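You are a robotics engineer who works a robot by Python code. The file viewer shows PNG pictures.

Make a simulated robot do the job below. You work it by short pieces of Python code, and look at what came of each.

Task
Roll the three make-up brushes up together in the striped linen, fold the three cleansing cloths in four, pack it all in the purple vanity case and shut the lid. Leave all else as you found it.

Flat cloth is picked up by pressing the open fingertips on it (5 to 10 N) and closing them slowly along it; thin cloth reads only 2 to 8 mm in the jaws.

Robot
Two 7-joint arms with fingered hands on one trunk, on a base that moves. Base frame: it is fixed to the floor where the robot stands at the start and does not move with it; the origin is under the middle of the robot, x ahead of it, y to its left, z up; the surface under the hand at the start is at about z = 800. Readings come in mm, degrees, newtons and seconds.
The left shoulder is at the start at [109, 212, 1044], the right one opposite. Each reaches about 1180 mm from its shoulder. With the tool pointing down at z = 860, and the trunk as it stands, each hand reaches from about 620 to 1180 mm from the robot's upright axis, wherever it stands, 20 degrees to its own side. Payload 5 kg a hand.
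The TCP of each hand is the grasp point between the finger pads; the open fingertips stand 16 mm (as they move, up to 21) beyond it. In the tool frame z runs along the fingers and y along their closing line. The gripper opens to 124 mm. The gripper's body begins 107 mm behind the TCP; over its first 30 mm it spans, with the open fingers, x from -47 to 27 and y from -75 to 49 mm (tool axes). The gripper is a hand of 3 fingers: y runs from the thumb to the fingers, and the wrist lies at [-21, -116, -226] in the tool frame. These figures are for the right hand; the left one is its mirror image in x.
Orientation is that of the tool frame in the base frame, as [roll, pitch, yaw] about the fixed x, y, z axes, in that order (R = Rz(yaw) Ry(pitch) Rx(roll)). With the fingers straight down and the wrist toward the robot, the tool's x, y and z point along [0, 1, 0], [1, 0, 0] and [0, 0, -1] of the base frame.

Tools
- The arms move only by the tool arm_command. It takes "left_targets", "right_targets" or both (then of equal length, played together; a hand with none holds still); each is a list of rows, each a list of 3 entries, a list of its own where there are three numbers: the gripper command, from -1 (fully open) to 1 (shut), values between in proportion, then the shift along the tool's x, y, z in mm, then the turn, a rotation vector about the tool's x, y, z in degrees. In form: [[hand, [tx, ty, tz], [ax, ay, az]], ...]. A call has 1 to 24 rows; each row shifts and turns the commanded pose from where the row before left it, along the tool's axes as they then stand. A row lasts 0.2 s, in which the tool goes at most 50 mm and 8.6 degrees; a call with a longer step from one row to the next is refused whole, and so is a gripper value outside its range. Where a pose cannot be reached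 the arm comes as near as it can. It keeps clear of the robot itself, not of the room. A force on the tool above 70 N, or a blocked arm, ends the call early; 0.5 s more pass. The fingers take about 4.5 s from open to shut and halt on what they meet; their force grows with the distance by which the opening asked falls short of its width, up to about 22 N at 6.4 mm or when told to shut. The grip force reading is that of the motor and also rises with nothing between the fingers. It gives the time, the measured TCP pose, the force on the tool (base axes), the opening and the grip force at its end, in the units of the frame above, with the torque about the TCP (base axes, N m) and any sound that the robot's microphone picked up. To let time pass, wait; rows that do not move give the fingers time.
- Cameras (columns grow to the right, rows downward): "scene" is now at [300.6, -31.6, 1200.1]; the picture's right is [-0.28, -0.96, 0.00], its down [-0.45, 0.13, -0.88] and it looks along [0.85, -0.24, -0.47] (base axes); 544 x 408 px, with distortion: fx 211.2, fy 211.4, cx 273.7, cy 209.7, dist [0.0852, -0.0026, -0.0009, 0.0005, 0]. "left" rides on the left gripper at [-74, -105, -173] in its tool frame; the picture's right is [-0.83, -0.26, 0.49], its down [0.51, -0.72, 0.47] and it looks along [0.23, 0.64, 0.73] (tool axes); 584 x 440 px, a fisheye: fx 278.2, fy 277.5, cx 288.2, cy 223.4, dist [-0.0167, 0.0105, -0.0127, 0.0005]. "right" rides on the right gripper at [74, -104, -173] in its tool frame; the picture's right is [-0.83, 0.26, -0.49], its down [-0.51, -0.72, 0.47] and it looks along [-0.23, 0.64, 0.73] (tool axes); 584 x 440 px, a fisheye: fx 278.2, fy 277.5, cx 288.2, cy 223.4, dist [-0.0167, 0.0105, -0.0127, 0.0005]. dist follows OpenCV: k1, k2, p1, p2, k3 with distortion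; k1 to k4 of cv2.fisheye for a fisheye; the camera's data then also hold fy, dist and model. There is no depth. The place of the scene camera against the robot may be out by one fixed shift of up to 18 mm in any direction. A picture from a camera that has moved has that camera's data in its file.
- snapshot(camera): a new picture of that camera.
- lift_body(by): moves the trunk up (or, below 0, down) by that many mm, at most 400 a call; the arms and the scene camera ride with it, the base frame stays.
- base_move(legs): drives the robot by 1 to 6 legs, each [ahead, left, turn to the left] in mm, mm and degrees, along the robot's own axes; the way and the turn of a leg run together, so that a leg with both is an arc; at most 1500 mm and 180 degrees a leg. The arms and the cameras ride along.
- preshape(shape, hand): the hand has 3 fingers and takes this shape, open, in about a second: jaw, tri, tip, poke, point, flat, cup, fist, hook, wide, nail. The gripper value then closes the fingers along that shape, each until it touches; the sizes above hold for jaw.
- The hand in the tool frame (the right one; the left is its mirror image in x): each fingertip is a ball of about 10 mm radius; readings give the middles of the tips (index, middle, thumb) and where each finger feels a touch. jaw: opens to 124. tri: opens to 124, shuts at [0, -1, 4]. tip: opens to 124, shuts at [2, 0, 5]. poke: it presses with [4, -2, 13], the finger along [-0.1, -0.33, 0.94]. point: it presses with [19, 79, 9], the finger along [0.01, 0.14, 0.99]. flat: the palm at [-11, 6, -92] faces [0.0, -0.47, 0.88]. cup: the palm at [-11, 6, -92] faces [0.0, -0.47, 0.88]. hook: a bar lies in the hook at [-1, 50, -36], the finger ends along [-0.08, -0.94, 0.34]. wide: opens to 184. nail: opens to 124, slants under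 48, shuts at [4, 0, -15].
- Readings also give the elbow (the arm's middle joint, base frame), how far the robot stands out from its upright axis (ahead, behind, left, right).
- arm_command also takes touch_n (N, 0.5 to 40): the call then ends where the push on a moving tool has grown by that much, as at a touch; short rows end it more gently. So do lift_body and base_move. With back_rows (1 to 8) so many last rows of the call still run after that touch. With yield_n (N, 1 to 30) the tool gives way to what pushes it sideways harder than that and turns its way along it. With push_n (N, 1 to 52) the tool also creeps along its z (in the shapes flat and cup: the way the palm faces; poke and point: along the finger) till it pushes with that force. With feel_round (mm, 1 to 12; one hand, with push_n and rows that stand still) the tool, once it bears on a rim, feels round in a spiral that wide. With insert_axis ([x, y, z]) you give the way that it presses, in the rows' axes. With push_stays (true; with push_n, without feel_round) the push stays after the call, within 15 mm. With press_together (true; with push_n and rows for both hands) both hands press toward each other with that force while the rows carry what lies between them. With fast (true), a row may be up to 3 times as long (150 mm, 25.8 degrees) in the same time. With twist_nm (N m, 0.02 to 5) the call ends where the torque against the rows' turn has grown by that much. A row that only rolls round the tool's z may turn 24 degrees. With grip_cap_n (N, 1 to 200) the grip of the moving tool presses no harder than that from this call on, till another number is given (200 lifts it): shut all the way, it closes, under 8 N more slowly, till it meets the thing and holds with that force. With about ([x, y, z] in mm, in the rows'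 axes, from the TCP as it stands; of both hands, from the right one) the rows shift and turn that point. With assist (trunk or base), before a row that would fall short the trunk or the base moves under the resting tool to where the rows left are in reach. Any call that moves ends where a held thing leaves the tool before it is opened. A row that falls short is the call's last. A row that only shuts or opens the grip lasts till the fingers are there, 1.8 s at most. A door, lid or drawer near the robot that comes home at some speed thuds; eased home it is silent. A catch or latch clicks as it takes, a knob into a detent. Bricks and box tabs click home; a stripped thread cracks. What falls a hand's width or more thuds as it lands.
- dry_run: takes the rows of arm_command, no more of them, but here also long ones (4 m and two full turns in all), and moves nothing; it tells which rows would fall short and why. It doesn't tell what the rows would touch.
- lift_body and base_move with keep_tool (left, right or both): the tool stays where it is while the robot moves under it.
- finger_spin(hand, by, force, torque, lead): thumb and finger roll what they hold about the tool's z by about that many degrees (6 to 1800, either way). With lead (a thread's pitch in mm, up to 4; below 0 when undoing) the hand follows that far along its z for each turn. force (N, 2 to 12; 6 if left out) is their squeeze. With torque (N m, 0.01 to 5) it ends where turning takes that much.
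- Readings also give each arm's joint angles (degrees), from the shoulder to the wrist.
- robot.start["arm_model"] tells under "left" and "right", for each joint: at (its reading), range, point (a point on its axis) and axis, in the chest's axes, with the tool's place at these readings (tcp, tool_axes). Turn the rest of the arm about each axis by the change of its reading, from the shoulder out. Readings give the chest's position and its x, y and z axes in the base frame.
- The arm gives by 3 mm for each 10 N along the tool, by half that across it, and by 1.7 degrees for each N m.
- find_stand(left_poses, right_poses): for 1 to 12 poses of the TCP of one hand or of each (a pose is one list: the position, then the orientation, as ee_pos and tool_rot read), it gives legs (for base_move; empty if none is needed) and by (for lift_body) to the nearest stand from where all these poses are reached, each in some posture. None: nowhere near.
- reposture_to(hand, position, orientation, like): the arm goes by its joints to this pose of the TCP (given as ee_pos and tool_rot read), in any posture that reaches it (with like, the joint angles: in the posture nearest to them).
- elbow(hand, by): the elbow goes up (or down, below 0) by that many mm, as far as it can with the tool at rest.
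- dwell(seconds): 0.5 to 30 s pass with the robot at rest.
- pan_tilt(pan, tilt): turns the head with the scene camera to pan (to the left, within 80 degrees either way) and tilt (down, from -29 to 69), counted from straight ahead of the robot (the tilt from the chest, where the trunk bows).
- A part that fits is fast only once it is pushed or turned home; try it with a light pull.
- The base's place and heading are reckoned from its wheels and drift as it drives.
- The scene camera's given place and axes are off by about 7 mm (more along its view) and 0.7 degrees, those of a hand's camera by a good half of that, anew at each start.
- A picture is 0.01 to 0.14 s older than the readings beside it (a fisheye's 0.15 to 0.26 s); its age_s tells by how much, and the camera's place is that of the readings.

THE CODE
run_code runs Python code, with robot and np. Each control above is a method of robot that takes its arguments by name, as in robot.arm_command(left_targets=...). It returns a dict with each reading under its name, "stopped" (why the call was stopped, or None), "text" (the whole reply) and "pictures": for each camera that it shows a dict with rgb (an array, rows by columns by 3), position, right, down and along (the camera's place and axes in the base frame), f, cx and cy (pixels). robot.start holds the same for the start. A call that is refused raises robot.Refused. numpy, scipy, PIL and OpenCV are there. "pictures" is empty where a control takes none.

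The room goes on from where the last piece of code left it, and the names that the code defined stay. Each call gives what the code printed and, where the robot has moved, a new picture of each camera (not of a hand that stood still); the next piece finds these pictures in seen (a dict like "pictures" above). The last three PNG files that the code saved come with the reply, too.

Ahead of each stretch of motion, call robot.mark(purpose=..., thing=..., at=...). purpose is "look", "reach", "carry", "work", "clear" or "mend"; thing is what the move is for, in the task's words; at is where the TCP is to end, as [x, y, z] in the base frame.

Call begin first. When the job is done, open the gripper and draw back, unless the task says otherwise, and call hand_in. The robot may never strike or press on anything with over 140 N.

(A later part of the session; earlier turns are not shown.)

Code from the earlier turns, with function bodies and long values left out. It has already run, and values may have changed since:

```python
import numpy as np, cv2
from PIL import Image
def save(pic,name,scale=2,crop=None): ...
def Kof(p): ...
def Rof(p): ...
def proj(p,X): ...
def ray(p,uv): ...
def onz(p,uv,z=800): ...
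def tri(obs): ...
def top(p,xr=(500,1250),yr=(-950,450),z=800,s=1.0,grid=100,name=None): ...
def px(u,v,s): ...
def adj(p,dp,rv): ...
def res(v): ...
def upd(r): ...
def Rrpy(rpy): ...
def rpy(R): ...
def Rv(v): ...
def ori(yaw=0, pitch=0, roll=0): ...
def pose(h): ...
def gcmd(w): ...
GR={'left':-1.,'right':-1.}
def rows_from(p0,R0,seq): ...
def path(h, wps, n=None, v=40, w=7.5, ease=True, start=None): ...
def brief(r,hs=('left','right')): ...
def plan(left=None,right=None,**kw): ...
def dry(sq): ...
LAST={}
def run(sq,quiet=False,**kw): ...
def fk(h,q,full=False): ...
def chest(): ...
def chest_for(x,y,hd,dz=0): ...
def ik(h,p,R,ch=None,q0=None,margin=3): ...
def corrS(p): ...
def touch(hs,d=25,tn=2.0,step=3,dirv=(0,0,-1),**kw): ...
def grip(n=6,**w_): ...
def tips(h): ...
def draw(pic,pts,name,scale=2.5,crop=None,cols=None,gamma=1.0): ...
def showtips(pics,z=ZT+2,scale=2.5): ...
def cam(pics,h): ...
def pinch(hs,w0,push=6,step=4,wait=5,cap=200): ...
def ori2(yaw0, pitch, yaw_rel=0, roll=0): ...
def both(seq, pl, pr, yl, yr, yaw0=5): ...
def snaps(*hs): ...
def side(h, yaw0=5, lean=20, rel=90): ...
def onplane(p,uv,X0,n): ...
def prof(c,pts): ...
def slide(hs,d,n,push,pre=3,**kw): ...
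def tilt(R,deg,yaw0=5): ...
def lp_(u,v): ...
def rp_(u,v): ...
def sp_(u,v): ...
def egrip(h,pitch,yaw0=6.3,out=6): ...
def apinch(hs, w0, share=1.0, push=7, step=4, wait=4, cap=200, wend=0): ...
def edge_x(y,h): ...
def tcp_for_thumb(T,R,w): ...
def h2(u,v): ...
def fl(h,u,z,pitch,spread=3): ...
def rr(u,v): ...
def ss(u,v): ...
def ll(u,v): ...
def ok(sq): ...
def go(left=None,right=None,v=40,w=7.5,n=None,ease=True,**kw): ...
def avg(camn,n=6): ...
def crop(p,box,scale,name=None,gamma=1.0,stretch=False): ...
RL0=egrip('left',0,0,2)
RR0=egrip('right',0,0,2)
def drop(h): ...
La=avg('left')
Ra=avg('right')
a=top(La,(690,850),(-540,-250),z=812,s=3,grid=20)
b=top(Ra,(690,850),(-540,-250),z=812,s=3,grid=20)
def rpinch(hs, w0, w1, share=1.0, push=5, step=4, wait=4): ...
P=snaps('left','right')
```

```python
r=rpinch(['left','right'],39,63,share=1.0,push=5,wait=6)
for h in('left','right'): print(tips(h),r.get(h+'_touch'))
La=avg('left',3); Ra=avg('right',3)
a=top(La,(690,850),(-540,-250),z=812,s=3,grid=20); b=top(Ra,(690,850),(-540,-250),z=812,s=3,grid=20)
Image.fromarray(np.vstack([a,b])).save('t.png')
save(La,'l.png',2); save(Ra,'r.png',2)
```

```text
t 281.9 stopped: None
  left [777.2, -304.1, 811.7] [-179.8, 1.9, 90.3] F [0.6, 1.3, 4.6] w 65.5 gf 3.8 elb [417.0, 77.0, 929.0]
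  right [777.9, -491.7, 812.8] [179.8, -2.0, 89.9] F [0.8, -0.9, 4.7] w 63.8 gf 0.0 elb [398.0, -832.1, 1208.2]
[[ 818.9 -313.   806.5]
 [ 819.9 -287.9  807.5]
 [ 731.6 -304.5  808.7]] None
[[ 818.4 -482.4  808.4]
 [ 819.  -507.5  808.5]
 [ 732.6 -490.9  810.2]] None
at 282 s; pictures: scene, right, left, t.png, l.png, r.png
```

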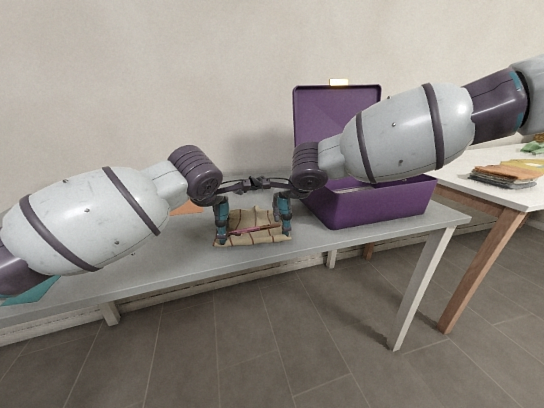

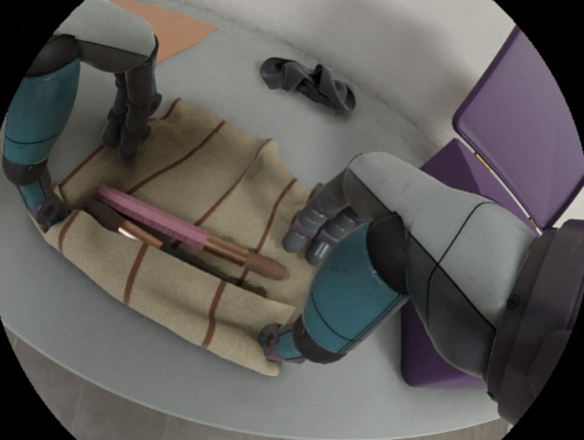

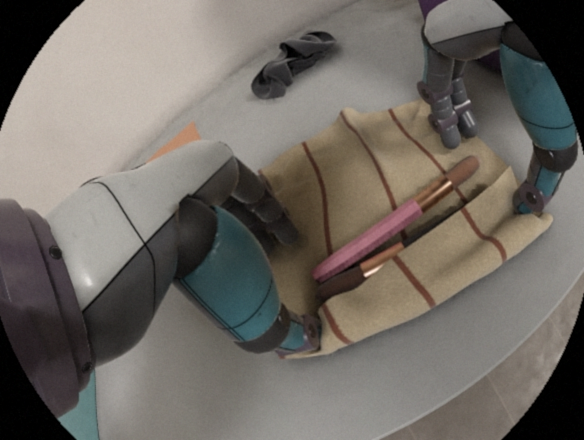

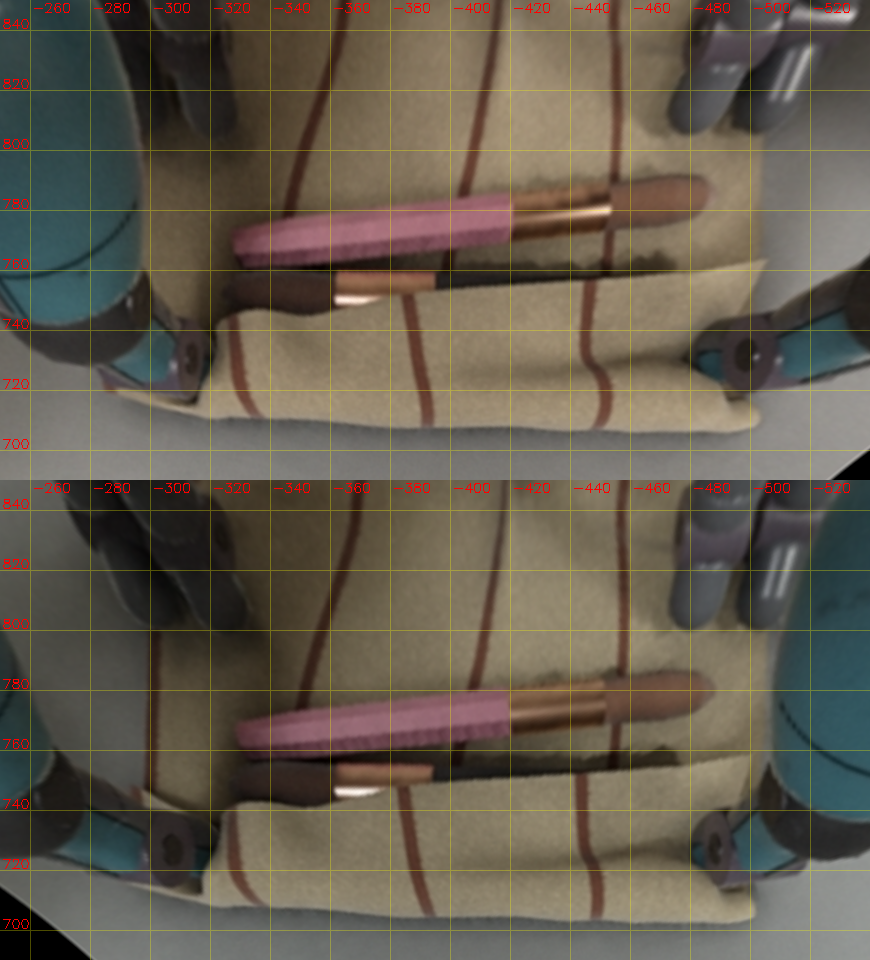

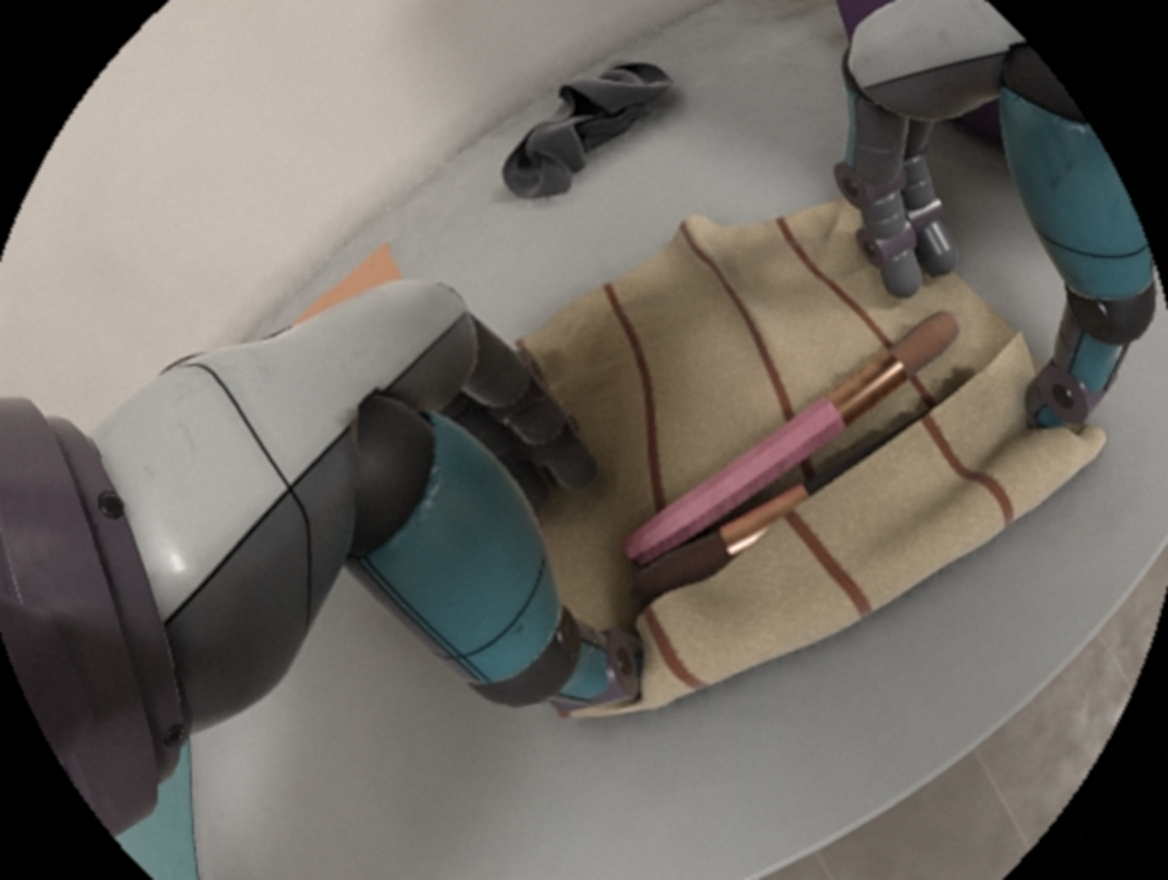

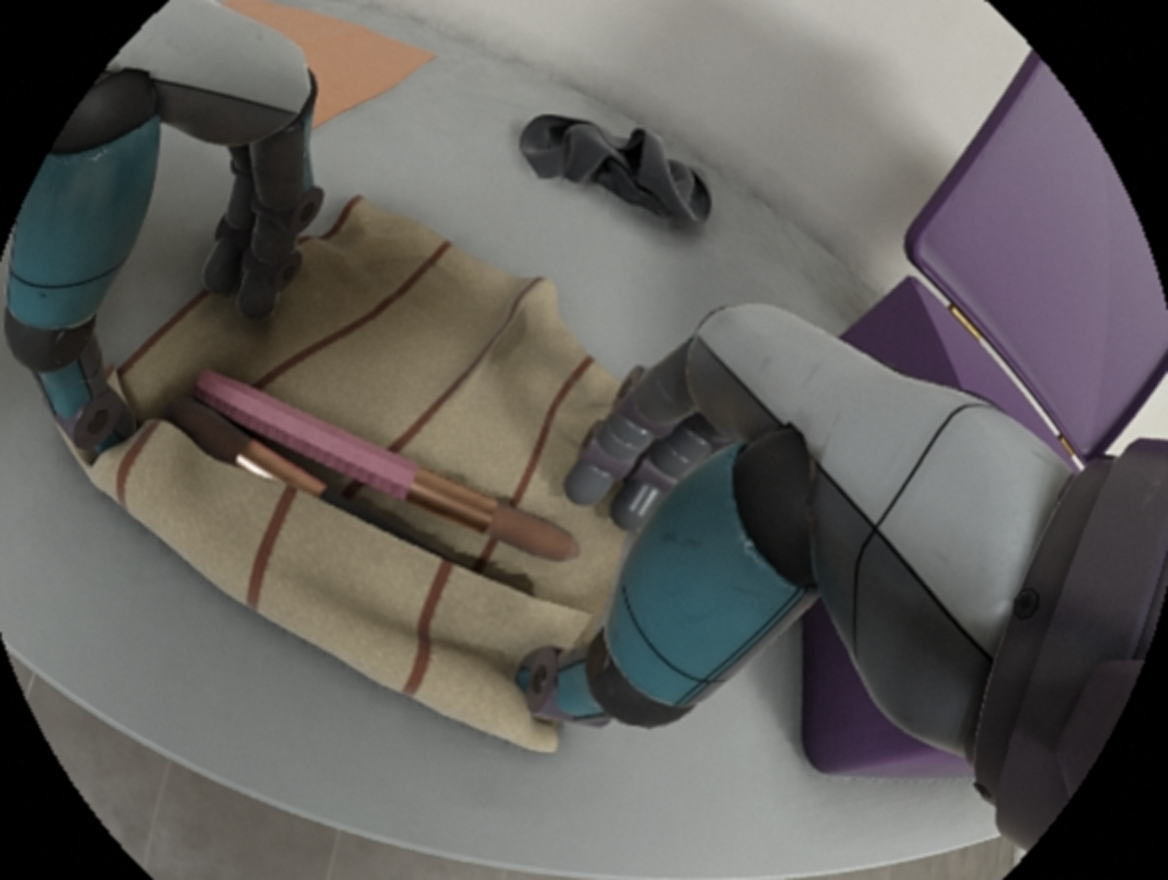

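```python
a=top(La,(680,960),(-560,-240),z=801,s=2.2,grid=20); b=top(Ra,(680,960),(-560,-240),z=801,s=2.2,grid=20)
Image.fromarray(np.hstack([a,b])).save('t0.png')
pl,_=pose('left'); pr,_=pose('right')
RL1=ori(-8,2)@Rv([0,-5,0]); RR1=ori(-2,2)@Rv([0,5,0])
robot.mark(purpose='reach',thing='striped linen',at=[872,-330,814])
r=go(left=[(pl+[0,0,22],None),((815,-312,858),None,gcmd(42)),((860,-322,852),RL1,gcmd(42))],right=[(pr+[0,0,22],None),((810,-493,858),None,gcmd(42)),((845,-496,852),RR1,gcmd(42))],v=22)
La=avg('left',3); Ra=avg('right',3)
a=top(La,(680,960),(-560,-240),z=801,s=2.2,grid=20); b=top(Ra,(680,960),(-560,-240),z=801,s=2.2,grid=20)
Image.fromarray(np.hstack([a,b])).save('t.png')
save(Ra,'r.png',2)
```

```text
t 283.0 stopped: stopped in row 3 (left hand): the held thing left the tool; the commanded pose is now the measured one
  left [790.6, -307.0, 844.2] [-179.7, 1.9, 90.3] F [0.4, 0.2, -0.5] w 42.6 gf 0.1 elb [427.0, 65.9, 945.9]
  right [786.2, -492.5, 841.7] [-180.0, -2.0, 89.9] F [-0.4, -0.2, -0.4] w 44.6 gf 0.2 elb [393.0, -831.0, 1221.1]
at 283 s; pictures: scene, right, left, t0.png, t.png, r.png
```

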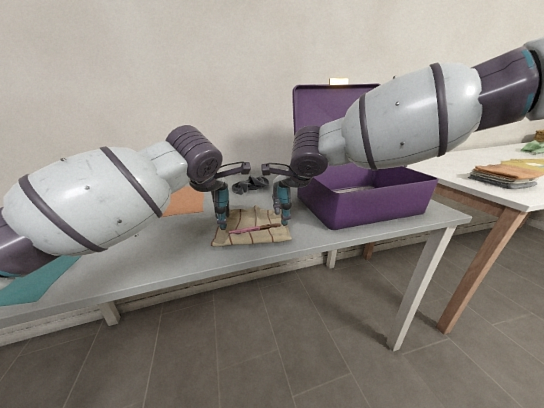

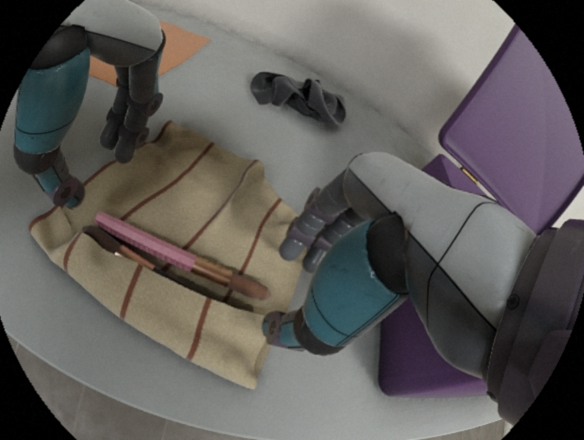

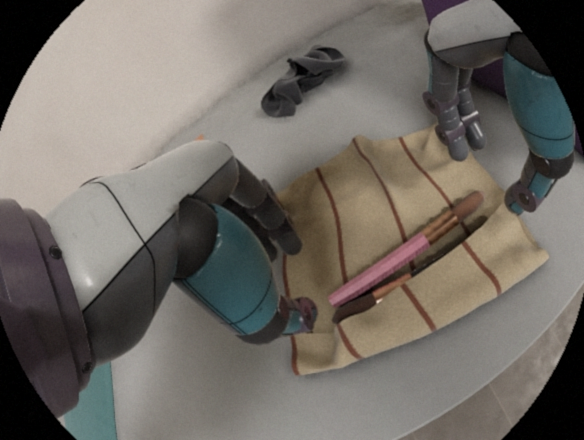

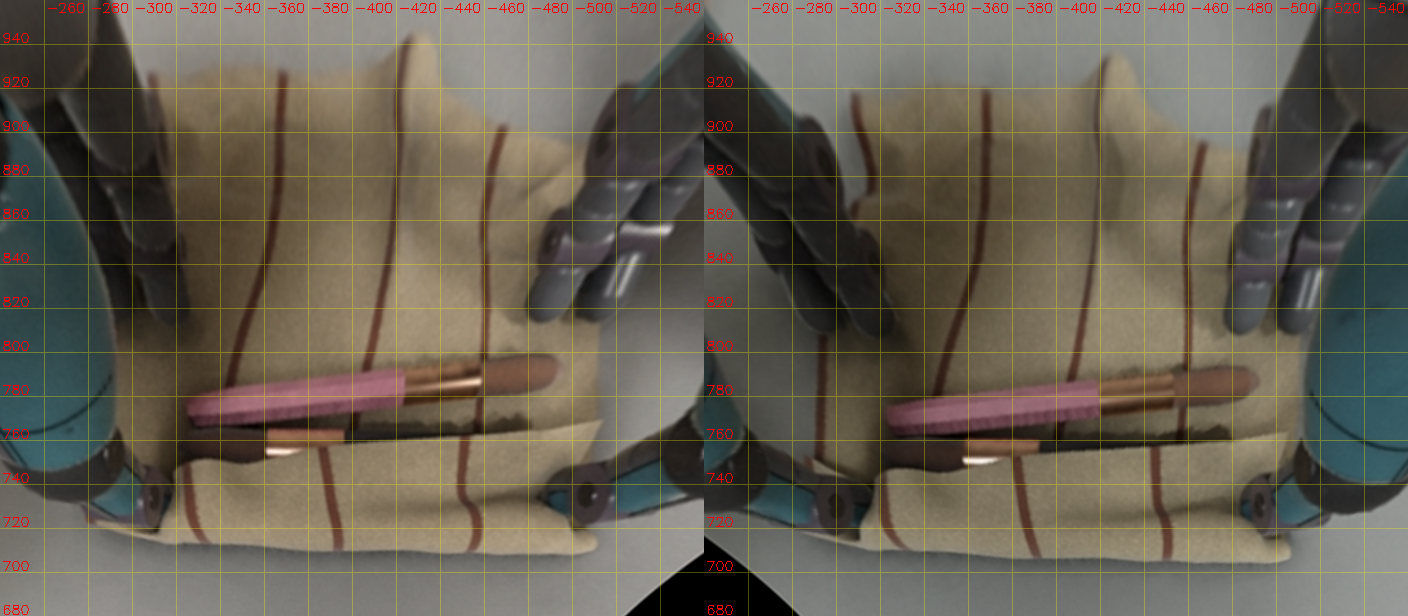

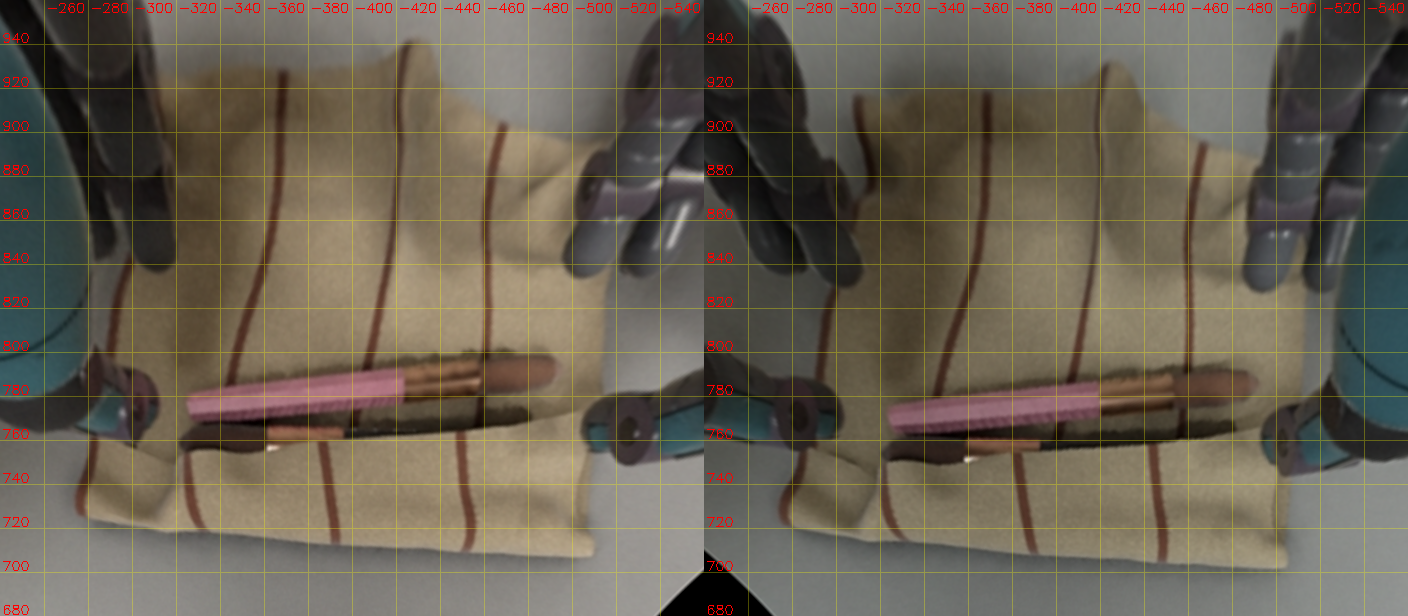

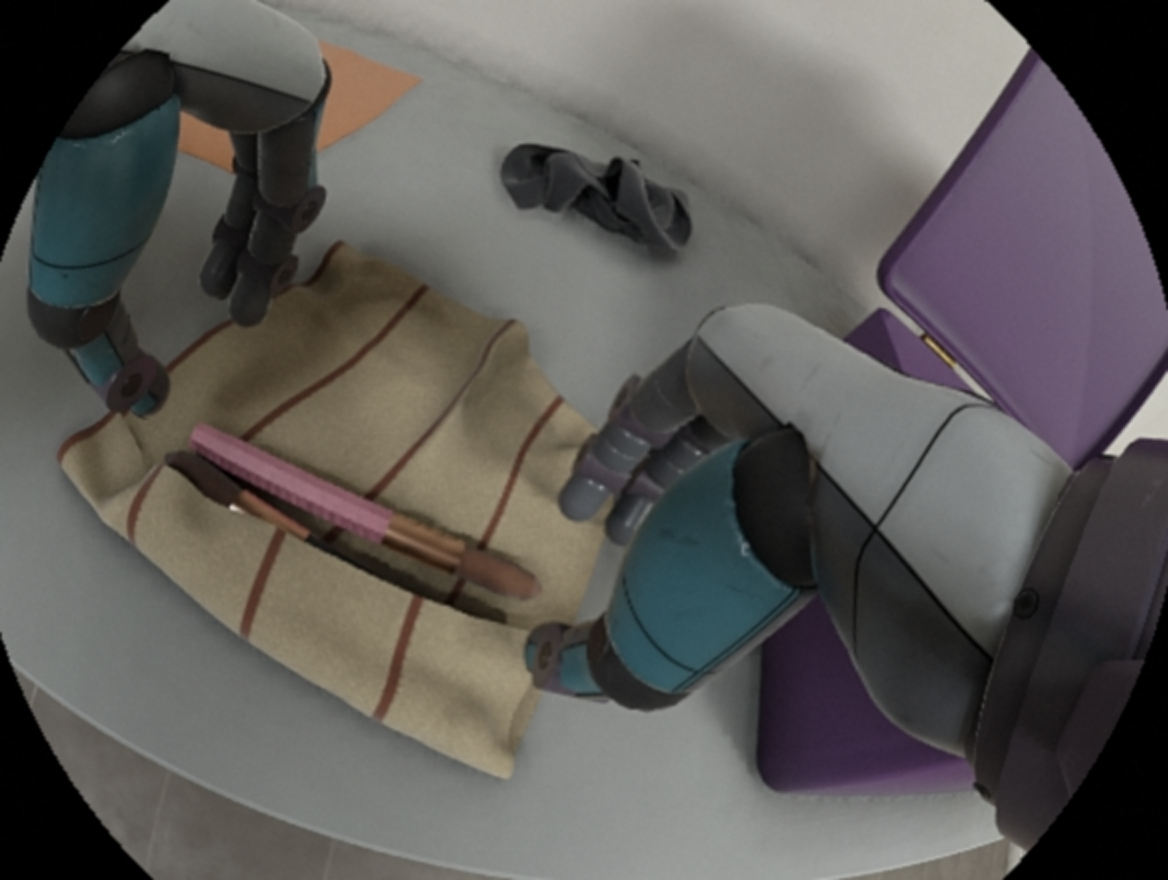

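```python
RL1=ori(-8,2)@Rv([0,-6,0]); RR1=ori(0,2)@Rv([0,6,0])
r=go(left=[((840,-320,856),None,gcmd(42)),((878,-328,848),RL1,gcmd(42)),((880,-329,832),RL1,gcmd(42))],right=[((815,-493,854),None,gcmd(42)),((844,-492,848),RR1,gcmd(42)),((846,-492,832),RR1,gcmd(42))],v=20)
La=avg('left',3); Ra=avg('right',3)
print(tips('left'),tips('right'))
D=np.vstack([drop('left'),drop('right')])
draw(La,D,'l.png',2); draw(Ra,D,'r.png',2)
```

```text
t 284.9 stopped: None
  left [880.0, -329.0, 832.6] [177.8, 5.8, 81.8] F [0.1, 0.2, 0.1] w 43.7 gf 0.0 elb [444.9, 21.0, 941.9]
  right [845.4, -491.9, 832.4] [178.1, -6.1, 90.1] F [-0.2, -0.2, -0.3] w 42.1 gf 0.2 elb [412.9, -815.9, 1200.0]
[[ 908.  -342.2  829.8]
 [ 913.2 -318.   828.6]
 [ 849.  -324.8  827.8]] [[ 875.1 -482.6  829.4]
 [ 875.7 -506.9  827.4]
 [ 813.7 -491.5  827.9]]
at 285 s; pictures: scene, right, left, l.png, r.png
```

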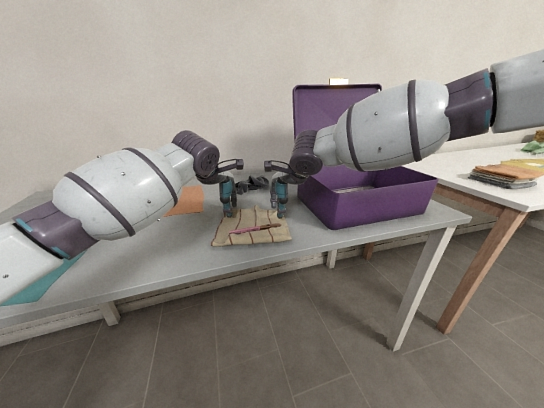

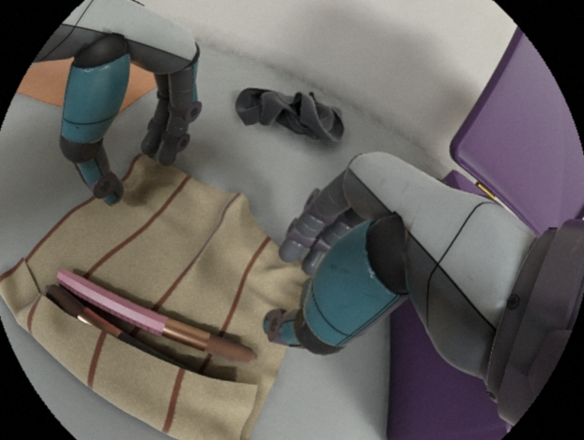

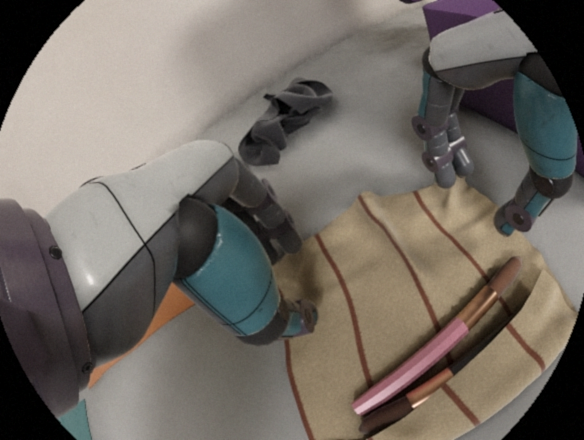

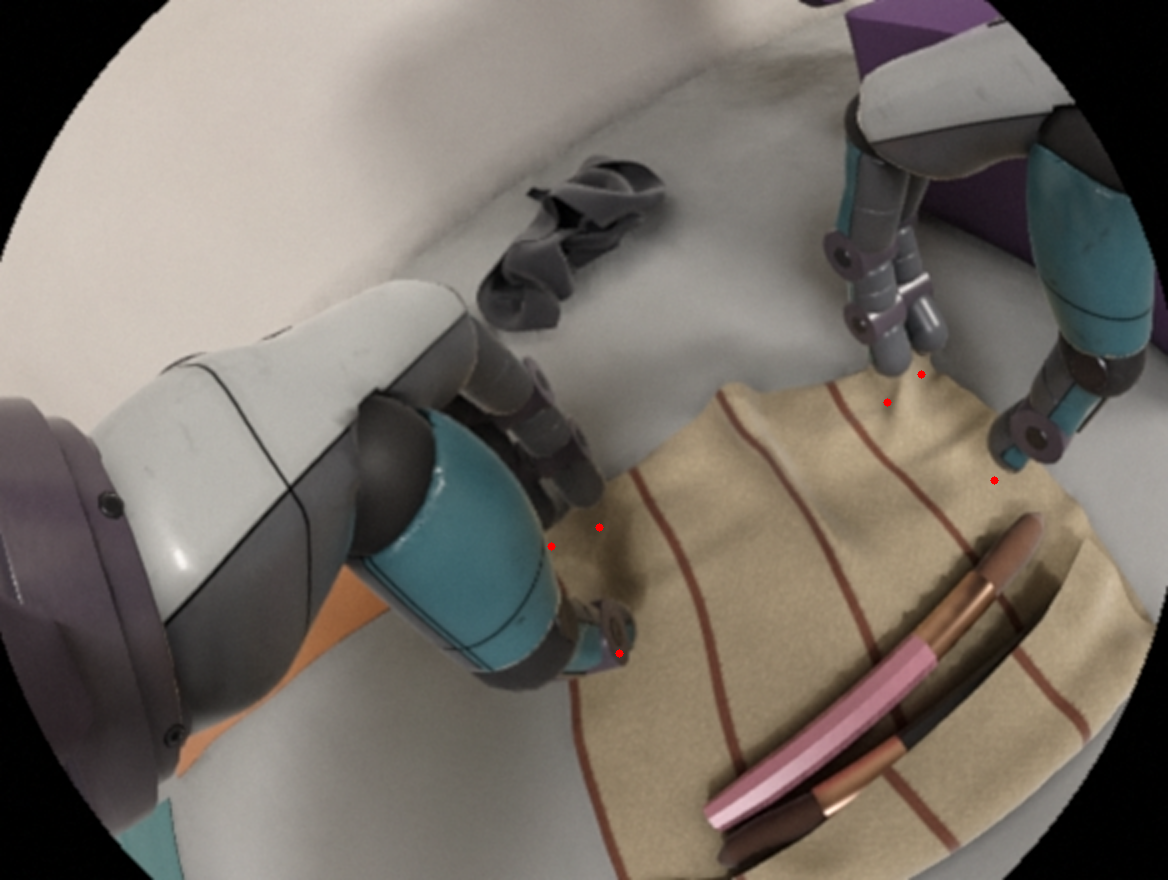

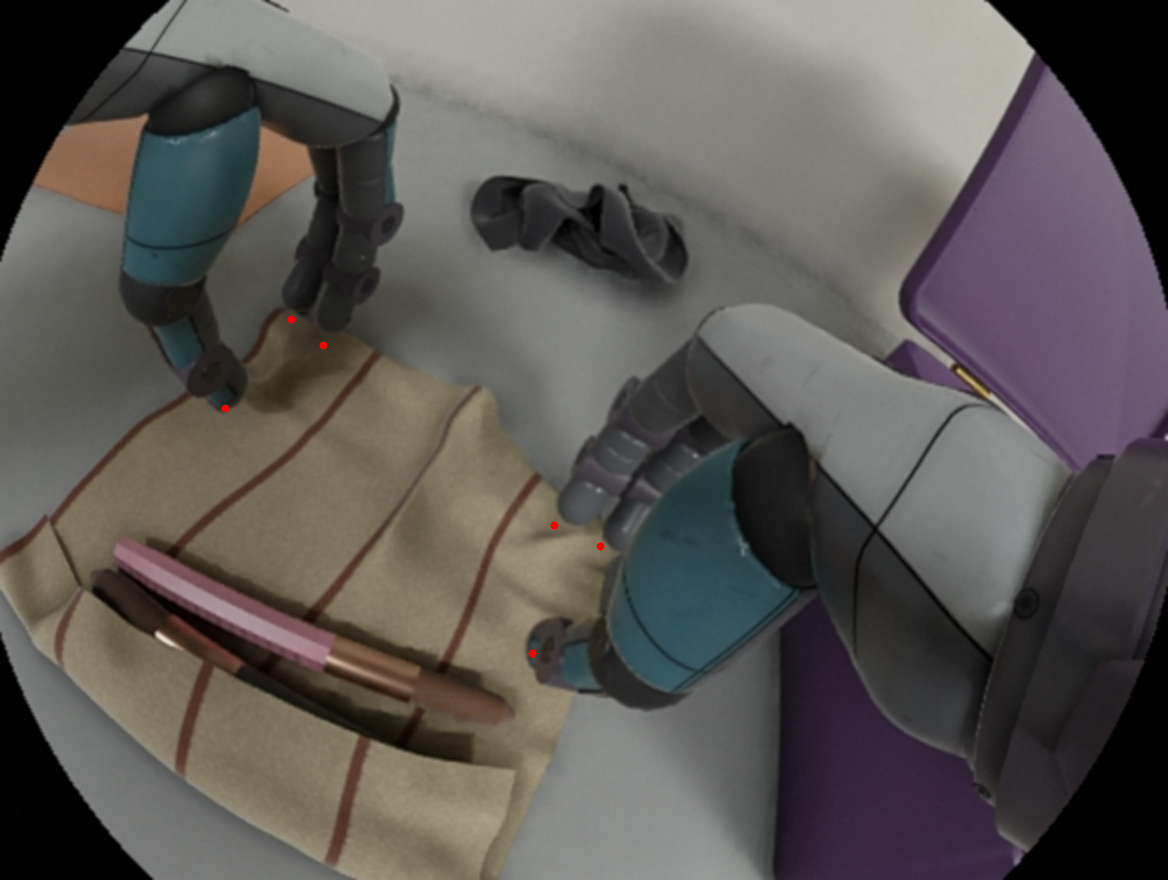

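```python
r=touch(['left','right'],d=15,tn=2.0,step=5)
r=apinch(['left','right'],42,share=-1,push=7,wait=4)
La=avg('left',3); Ra=avg('right',3)
save(La,'l.png',2); save(Ra,'r.png',2)
```

```text
t 286.0 stopped: None
  left [879.7, -328.7, 816.8] [177.8, 5.8, 81.8] F [0.2, 0.2, 0.1] w 43.7 gf 0.1 elb [443.0, 21.0, 933.1]
  right [845.2, -491.7, 817.4] [178.1, -6.1, 90.1] F [-0.3, -0.2, 0.0] w 42.1 gf 0.0 elb [416.0, -815.0, 1194.0]
t 289.5 stopped: None
  left [861.5, -327.8, 808.7] [177.4, 5.8, 81.7] F [1.6, 0.2, 8.1] w 6.8 gf 21.9 elb [435.0, 32.9, 921.9]
  right [826.8, -489.6, 810.1] [177.6, -6.0, 90.4] F [2.1, 0.3, 7.7] w 7.0 gf 22.4 elb [411.0, -822.2, 1193.9]
[[-7.7, 9.9, 3.1], [14.3, 8.2, 2.9], [0.8, -2.0, -0.9]] None
[[8.5, 8.5, 3.7], [-14.6, 8.1, 2.7], [0.0, -2.9, 0.1]] [None, [-20.4, 3.6, 11.2], None]
at 290 s; pictures: scene, right, left, l.png, r.png
```

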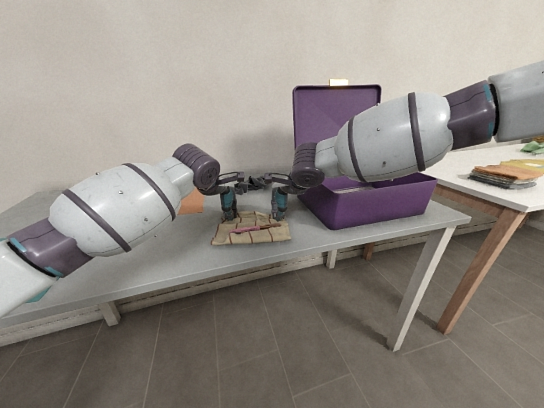

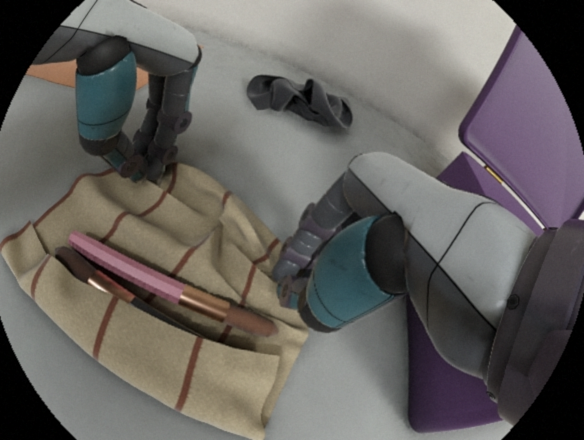

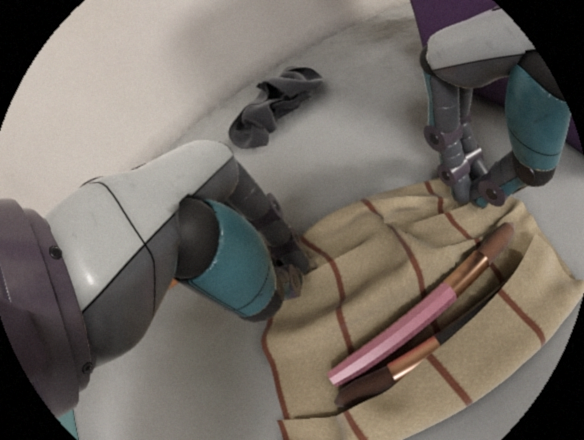

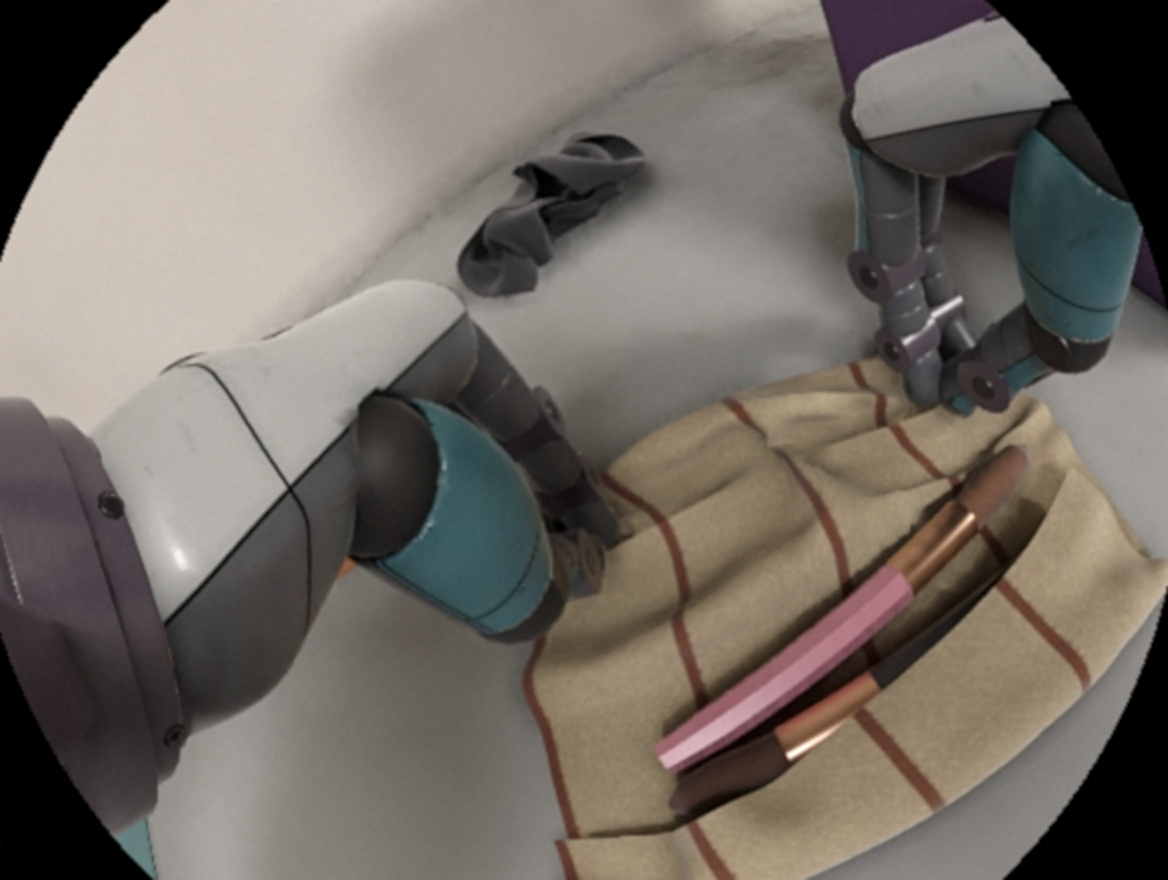

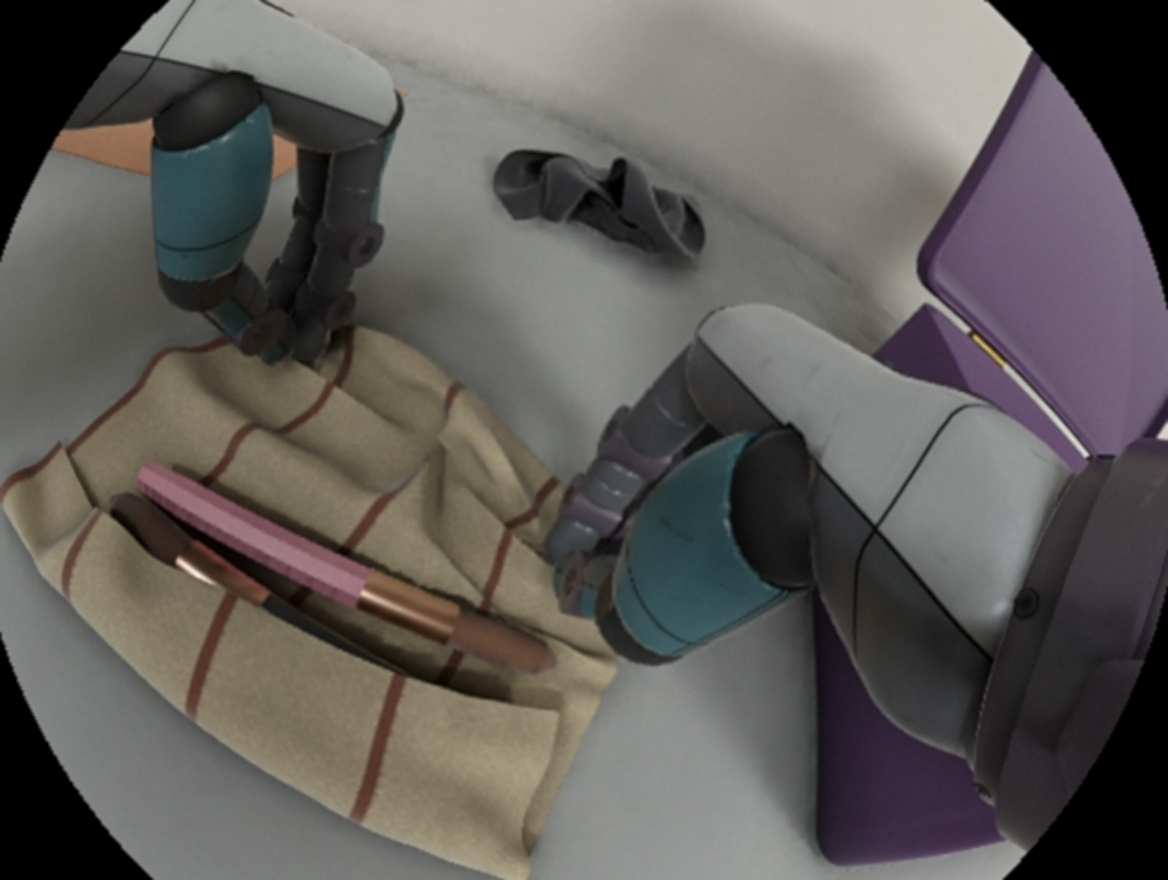

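```python
La=avg('left',8); Ra=avg('right',8)
a=crop(La,(420,160,530,240),6,gamma=0.7,stretch=True); b=crop(Ra,(95,130,205,210),6,gamma=0.7,stretch=True)
c=crop(La,(250,230,360,310),6,gamma=0.7,stretch=True); d=crop(Ra,(235,250,345,330),6,gamma=0.7,stretch=True)
Image.fromarray(np.vstack([np.hstack([a,d]),np.hstack([b,c])])).save('t.png')
print(LAST['r']['text'])
```

```text
t: 289.5
left_ee_pos: [861.5, -327.8, 808.7]
left_tool_rot: [177.4, 5.8, 81.7]
left_wrist_force: [1.6, 0.2, 8.1]
left_ft_torque: [-0.05, -0.05, -0.02]
left_gripper_width: 6.8
left_grip_force: 21.9
left_shape: jaw
left_fingertips: [[-7.7, 9.9, 3.1], [14.3, 8.2, 2.9], [0.8, -2.0, -0.9]]
left_joint angles: [111.2, 19.5, -65.0, 79.5, 48.2, -71.4, 43.2]
left_elbow: [435.0, 32.9, 921.9]
right_ee_pos: [826.8, -489.6, 810.1]
right_tool_rot: [177.6, -6.0, 90.4]
right_wrist_force: [2.1, 0.3, 7.7]
right_ft_torque: [-0.06, -0.08, 0.05]
right_gripper_width: 7.0
right_grip_force: 22.4
right_shape: jaw
right_fingertips: [[8.5, 8.5, 3.7], [-14.6, 8.1, 2.7], [0.0, -2.9, 0.1]]
right_touch: [-, [-20.4, 3.6, 11.2], -]
right_joint angles: [-24.5, 138.4, 48.4, 97.1, 69.0, -41.7, 75.7]
right_elbow: [411.0, -822.2, 1193.9]
left joints allow a turn about the tool's z of: [100.0, -120.0]
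right joints allow a turn about the tool's z of: [70.0, -120.0]
trunk travel left (down, up): [-232.0, 331.0]
robot x, y, heading: [-88.1, -355.1, 5.0]
stands out: [1010.0, 300.0, 440.0, 610.0]
chest position: [4.7, -347.1, 1056.1]
chest axes: [[0.7826, 0.0705, -0.6185], [-0.0899, 0.9959, -0.0003], [0.6159, 0.0558, 0.7858]]
head pan, tilt: [-16.1, 27.8]
at 290 s; pictures: t.png
```

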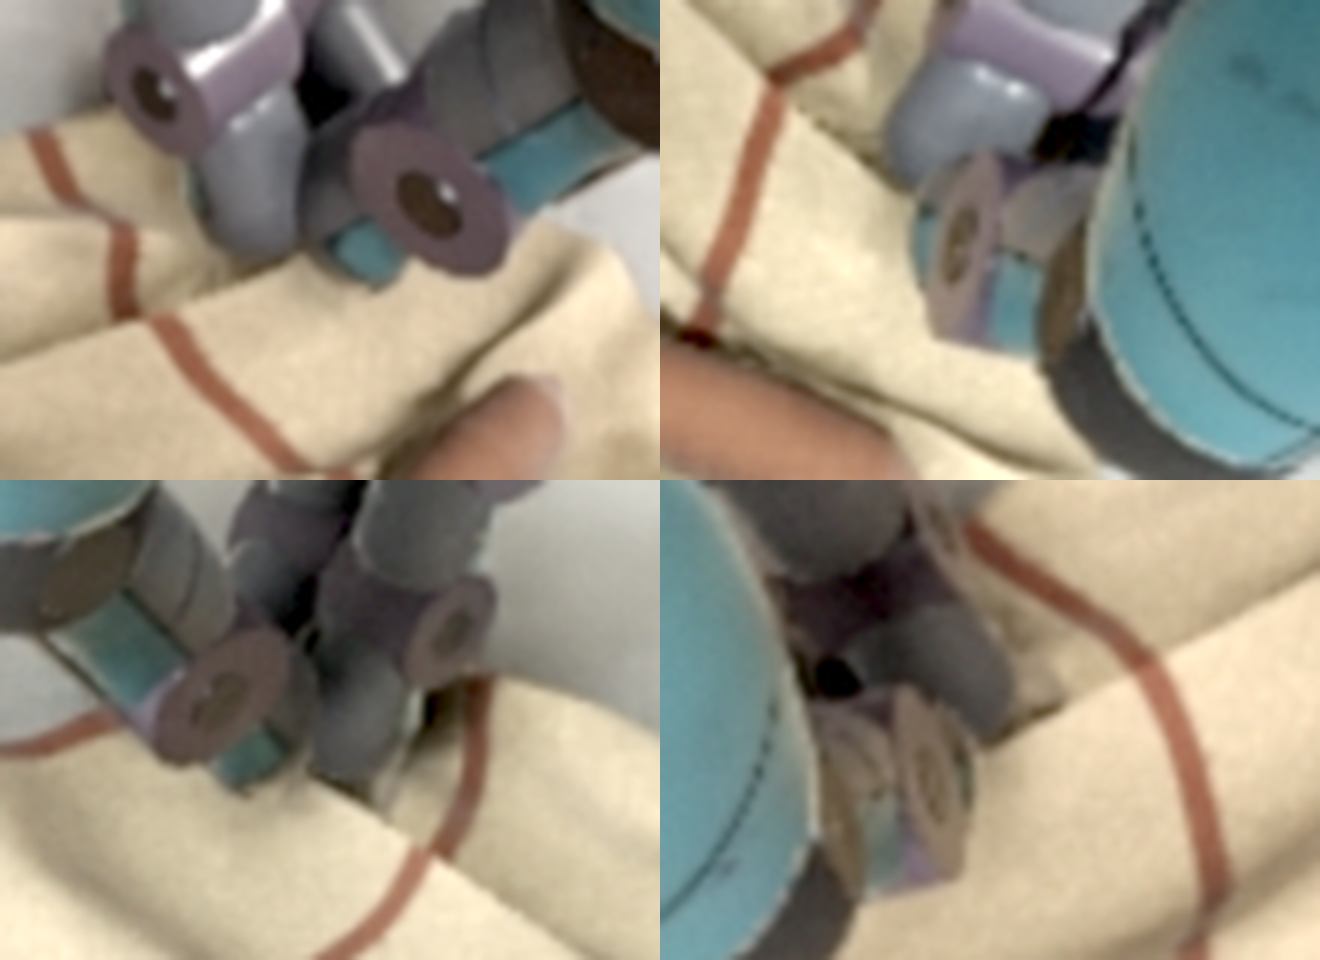

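```python
pl,_=pose('left'); pr,_=pose('right')
robot.mark(purpose='work',thing='striped linen',at=[740,-320,850])
r=go(left=[(pl+[-2,2,26],None)],right=[(pr+[-2,-2,26],None)],v=9,ease=False)
print(r['left_fingertips'],r['right_fingertips'])
La=avg('left',3); Ra=avg('right',3)
save(La,'l.png',2); save(Ra,'r.png',2)
```

```text
t 290.9 stopped: stopped in row 3 (left hand): the held thing left the tool; the commanded pose is now the measured one
  left [859.3, -326.0, 828.4] [177.8, 5.8, 81.8] F [0.2, 0.2, -0.6] w 0.0 gf 0.1 elb [437.1, 35.1, 930.9]
  right [824.9, -492.4, 830.2] [178.0, -6.1, 90.2] F [0.0, 0.1, -0.3] w 5.6 gf 22.0 elb [404.0, -826.2, 1203.9]
[[-8.7, 9.3, 5.1], [16.1, 7.2, 4.4], [1.1, -7.9, 1.1]] [[8.0, 8.7, 4.3], [-15.5, 6.8, 1.6], [0.8, -2.9, 0.4]]
at 291 s; pictures: scene, right, left, l.png, r.png
```

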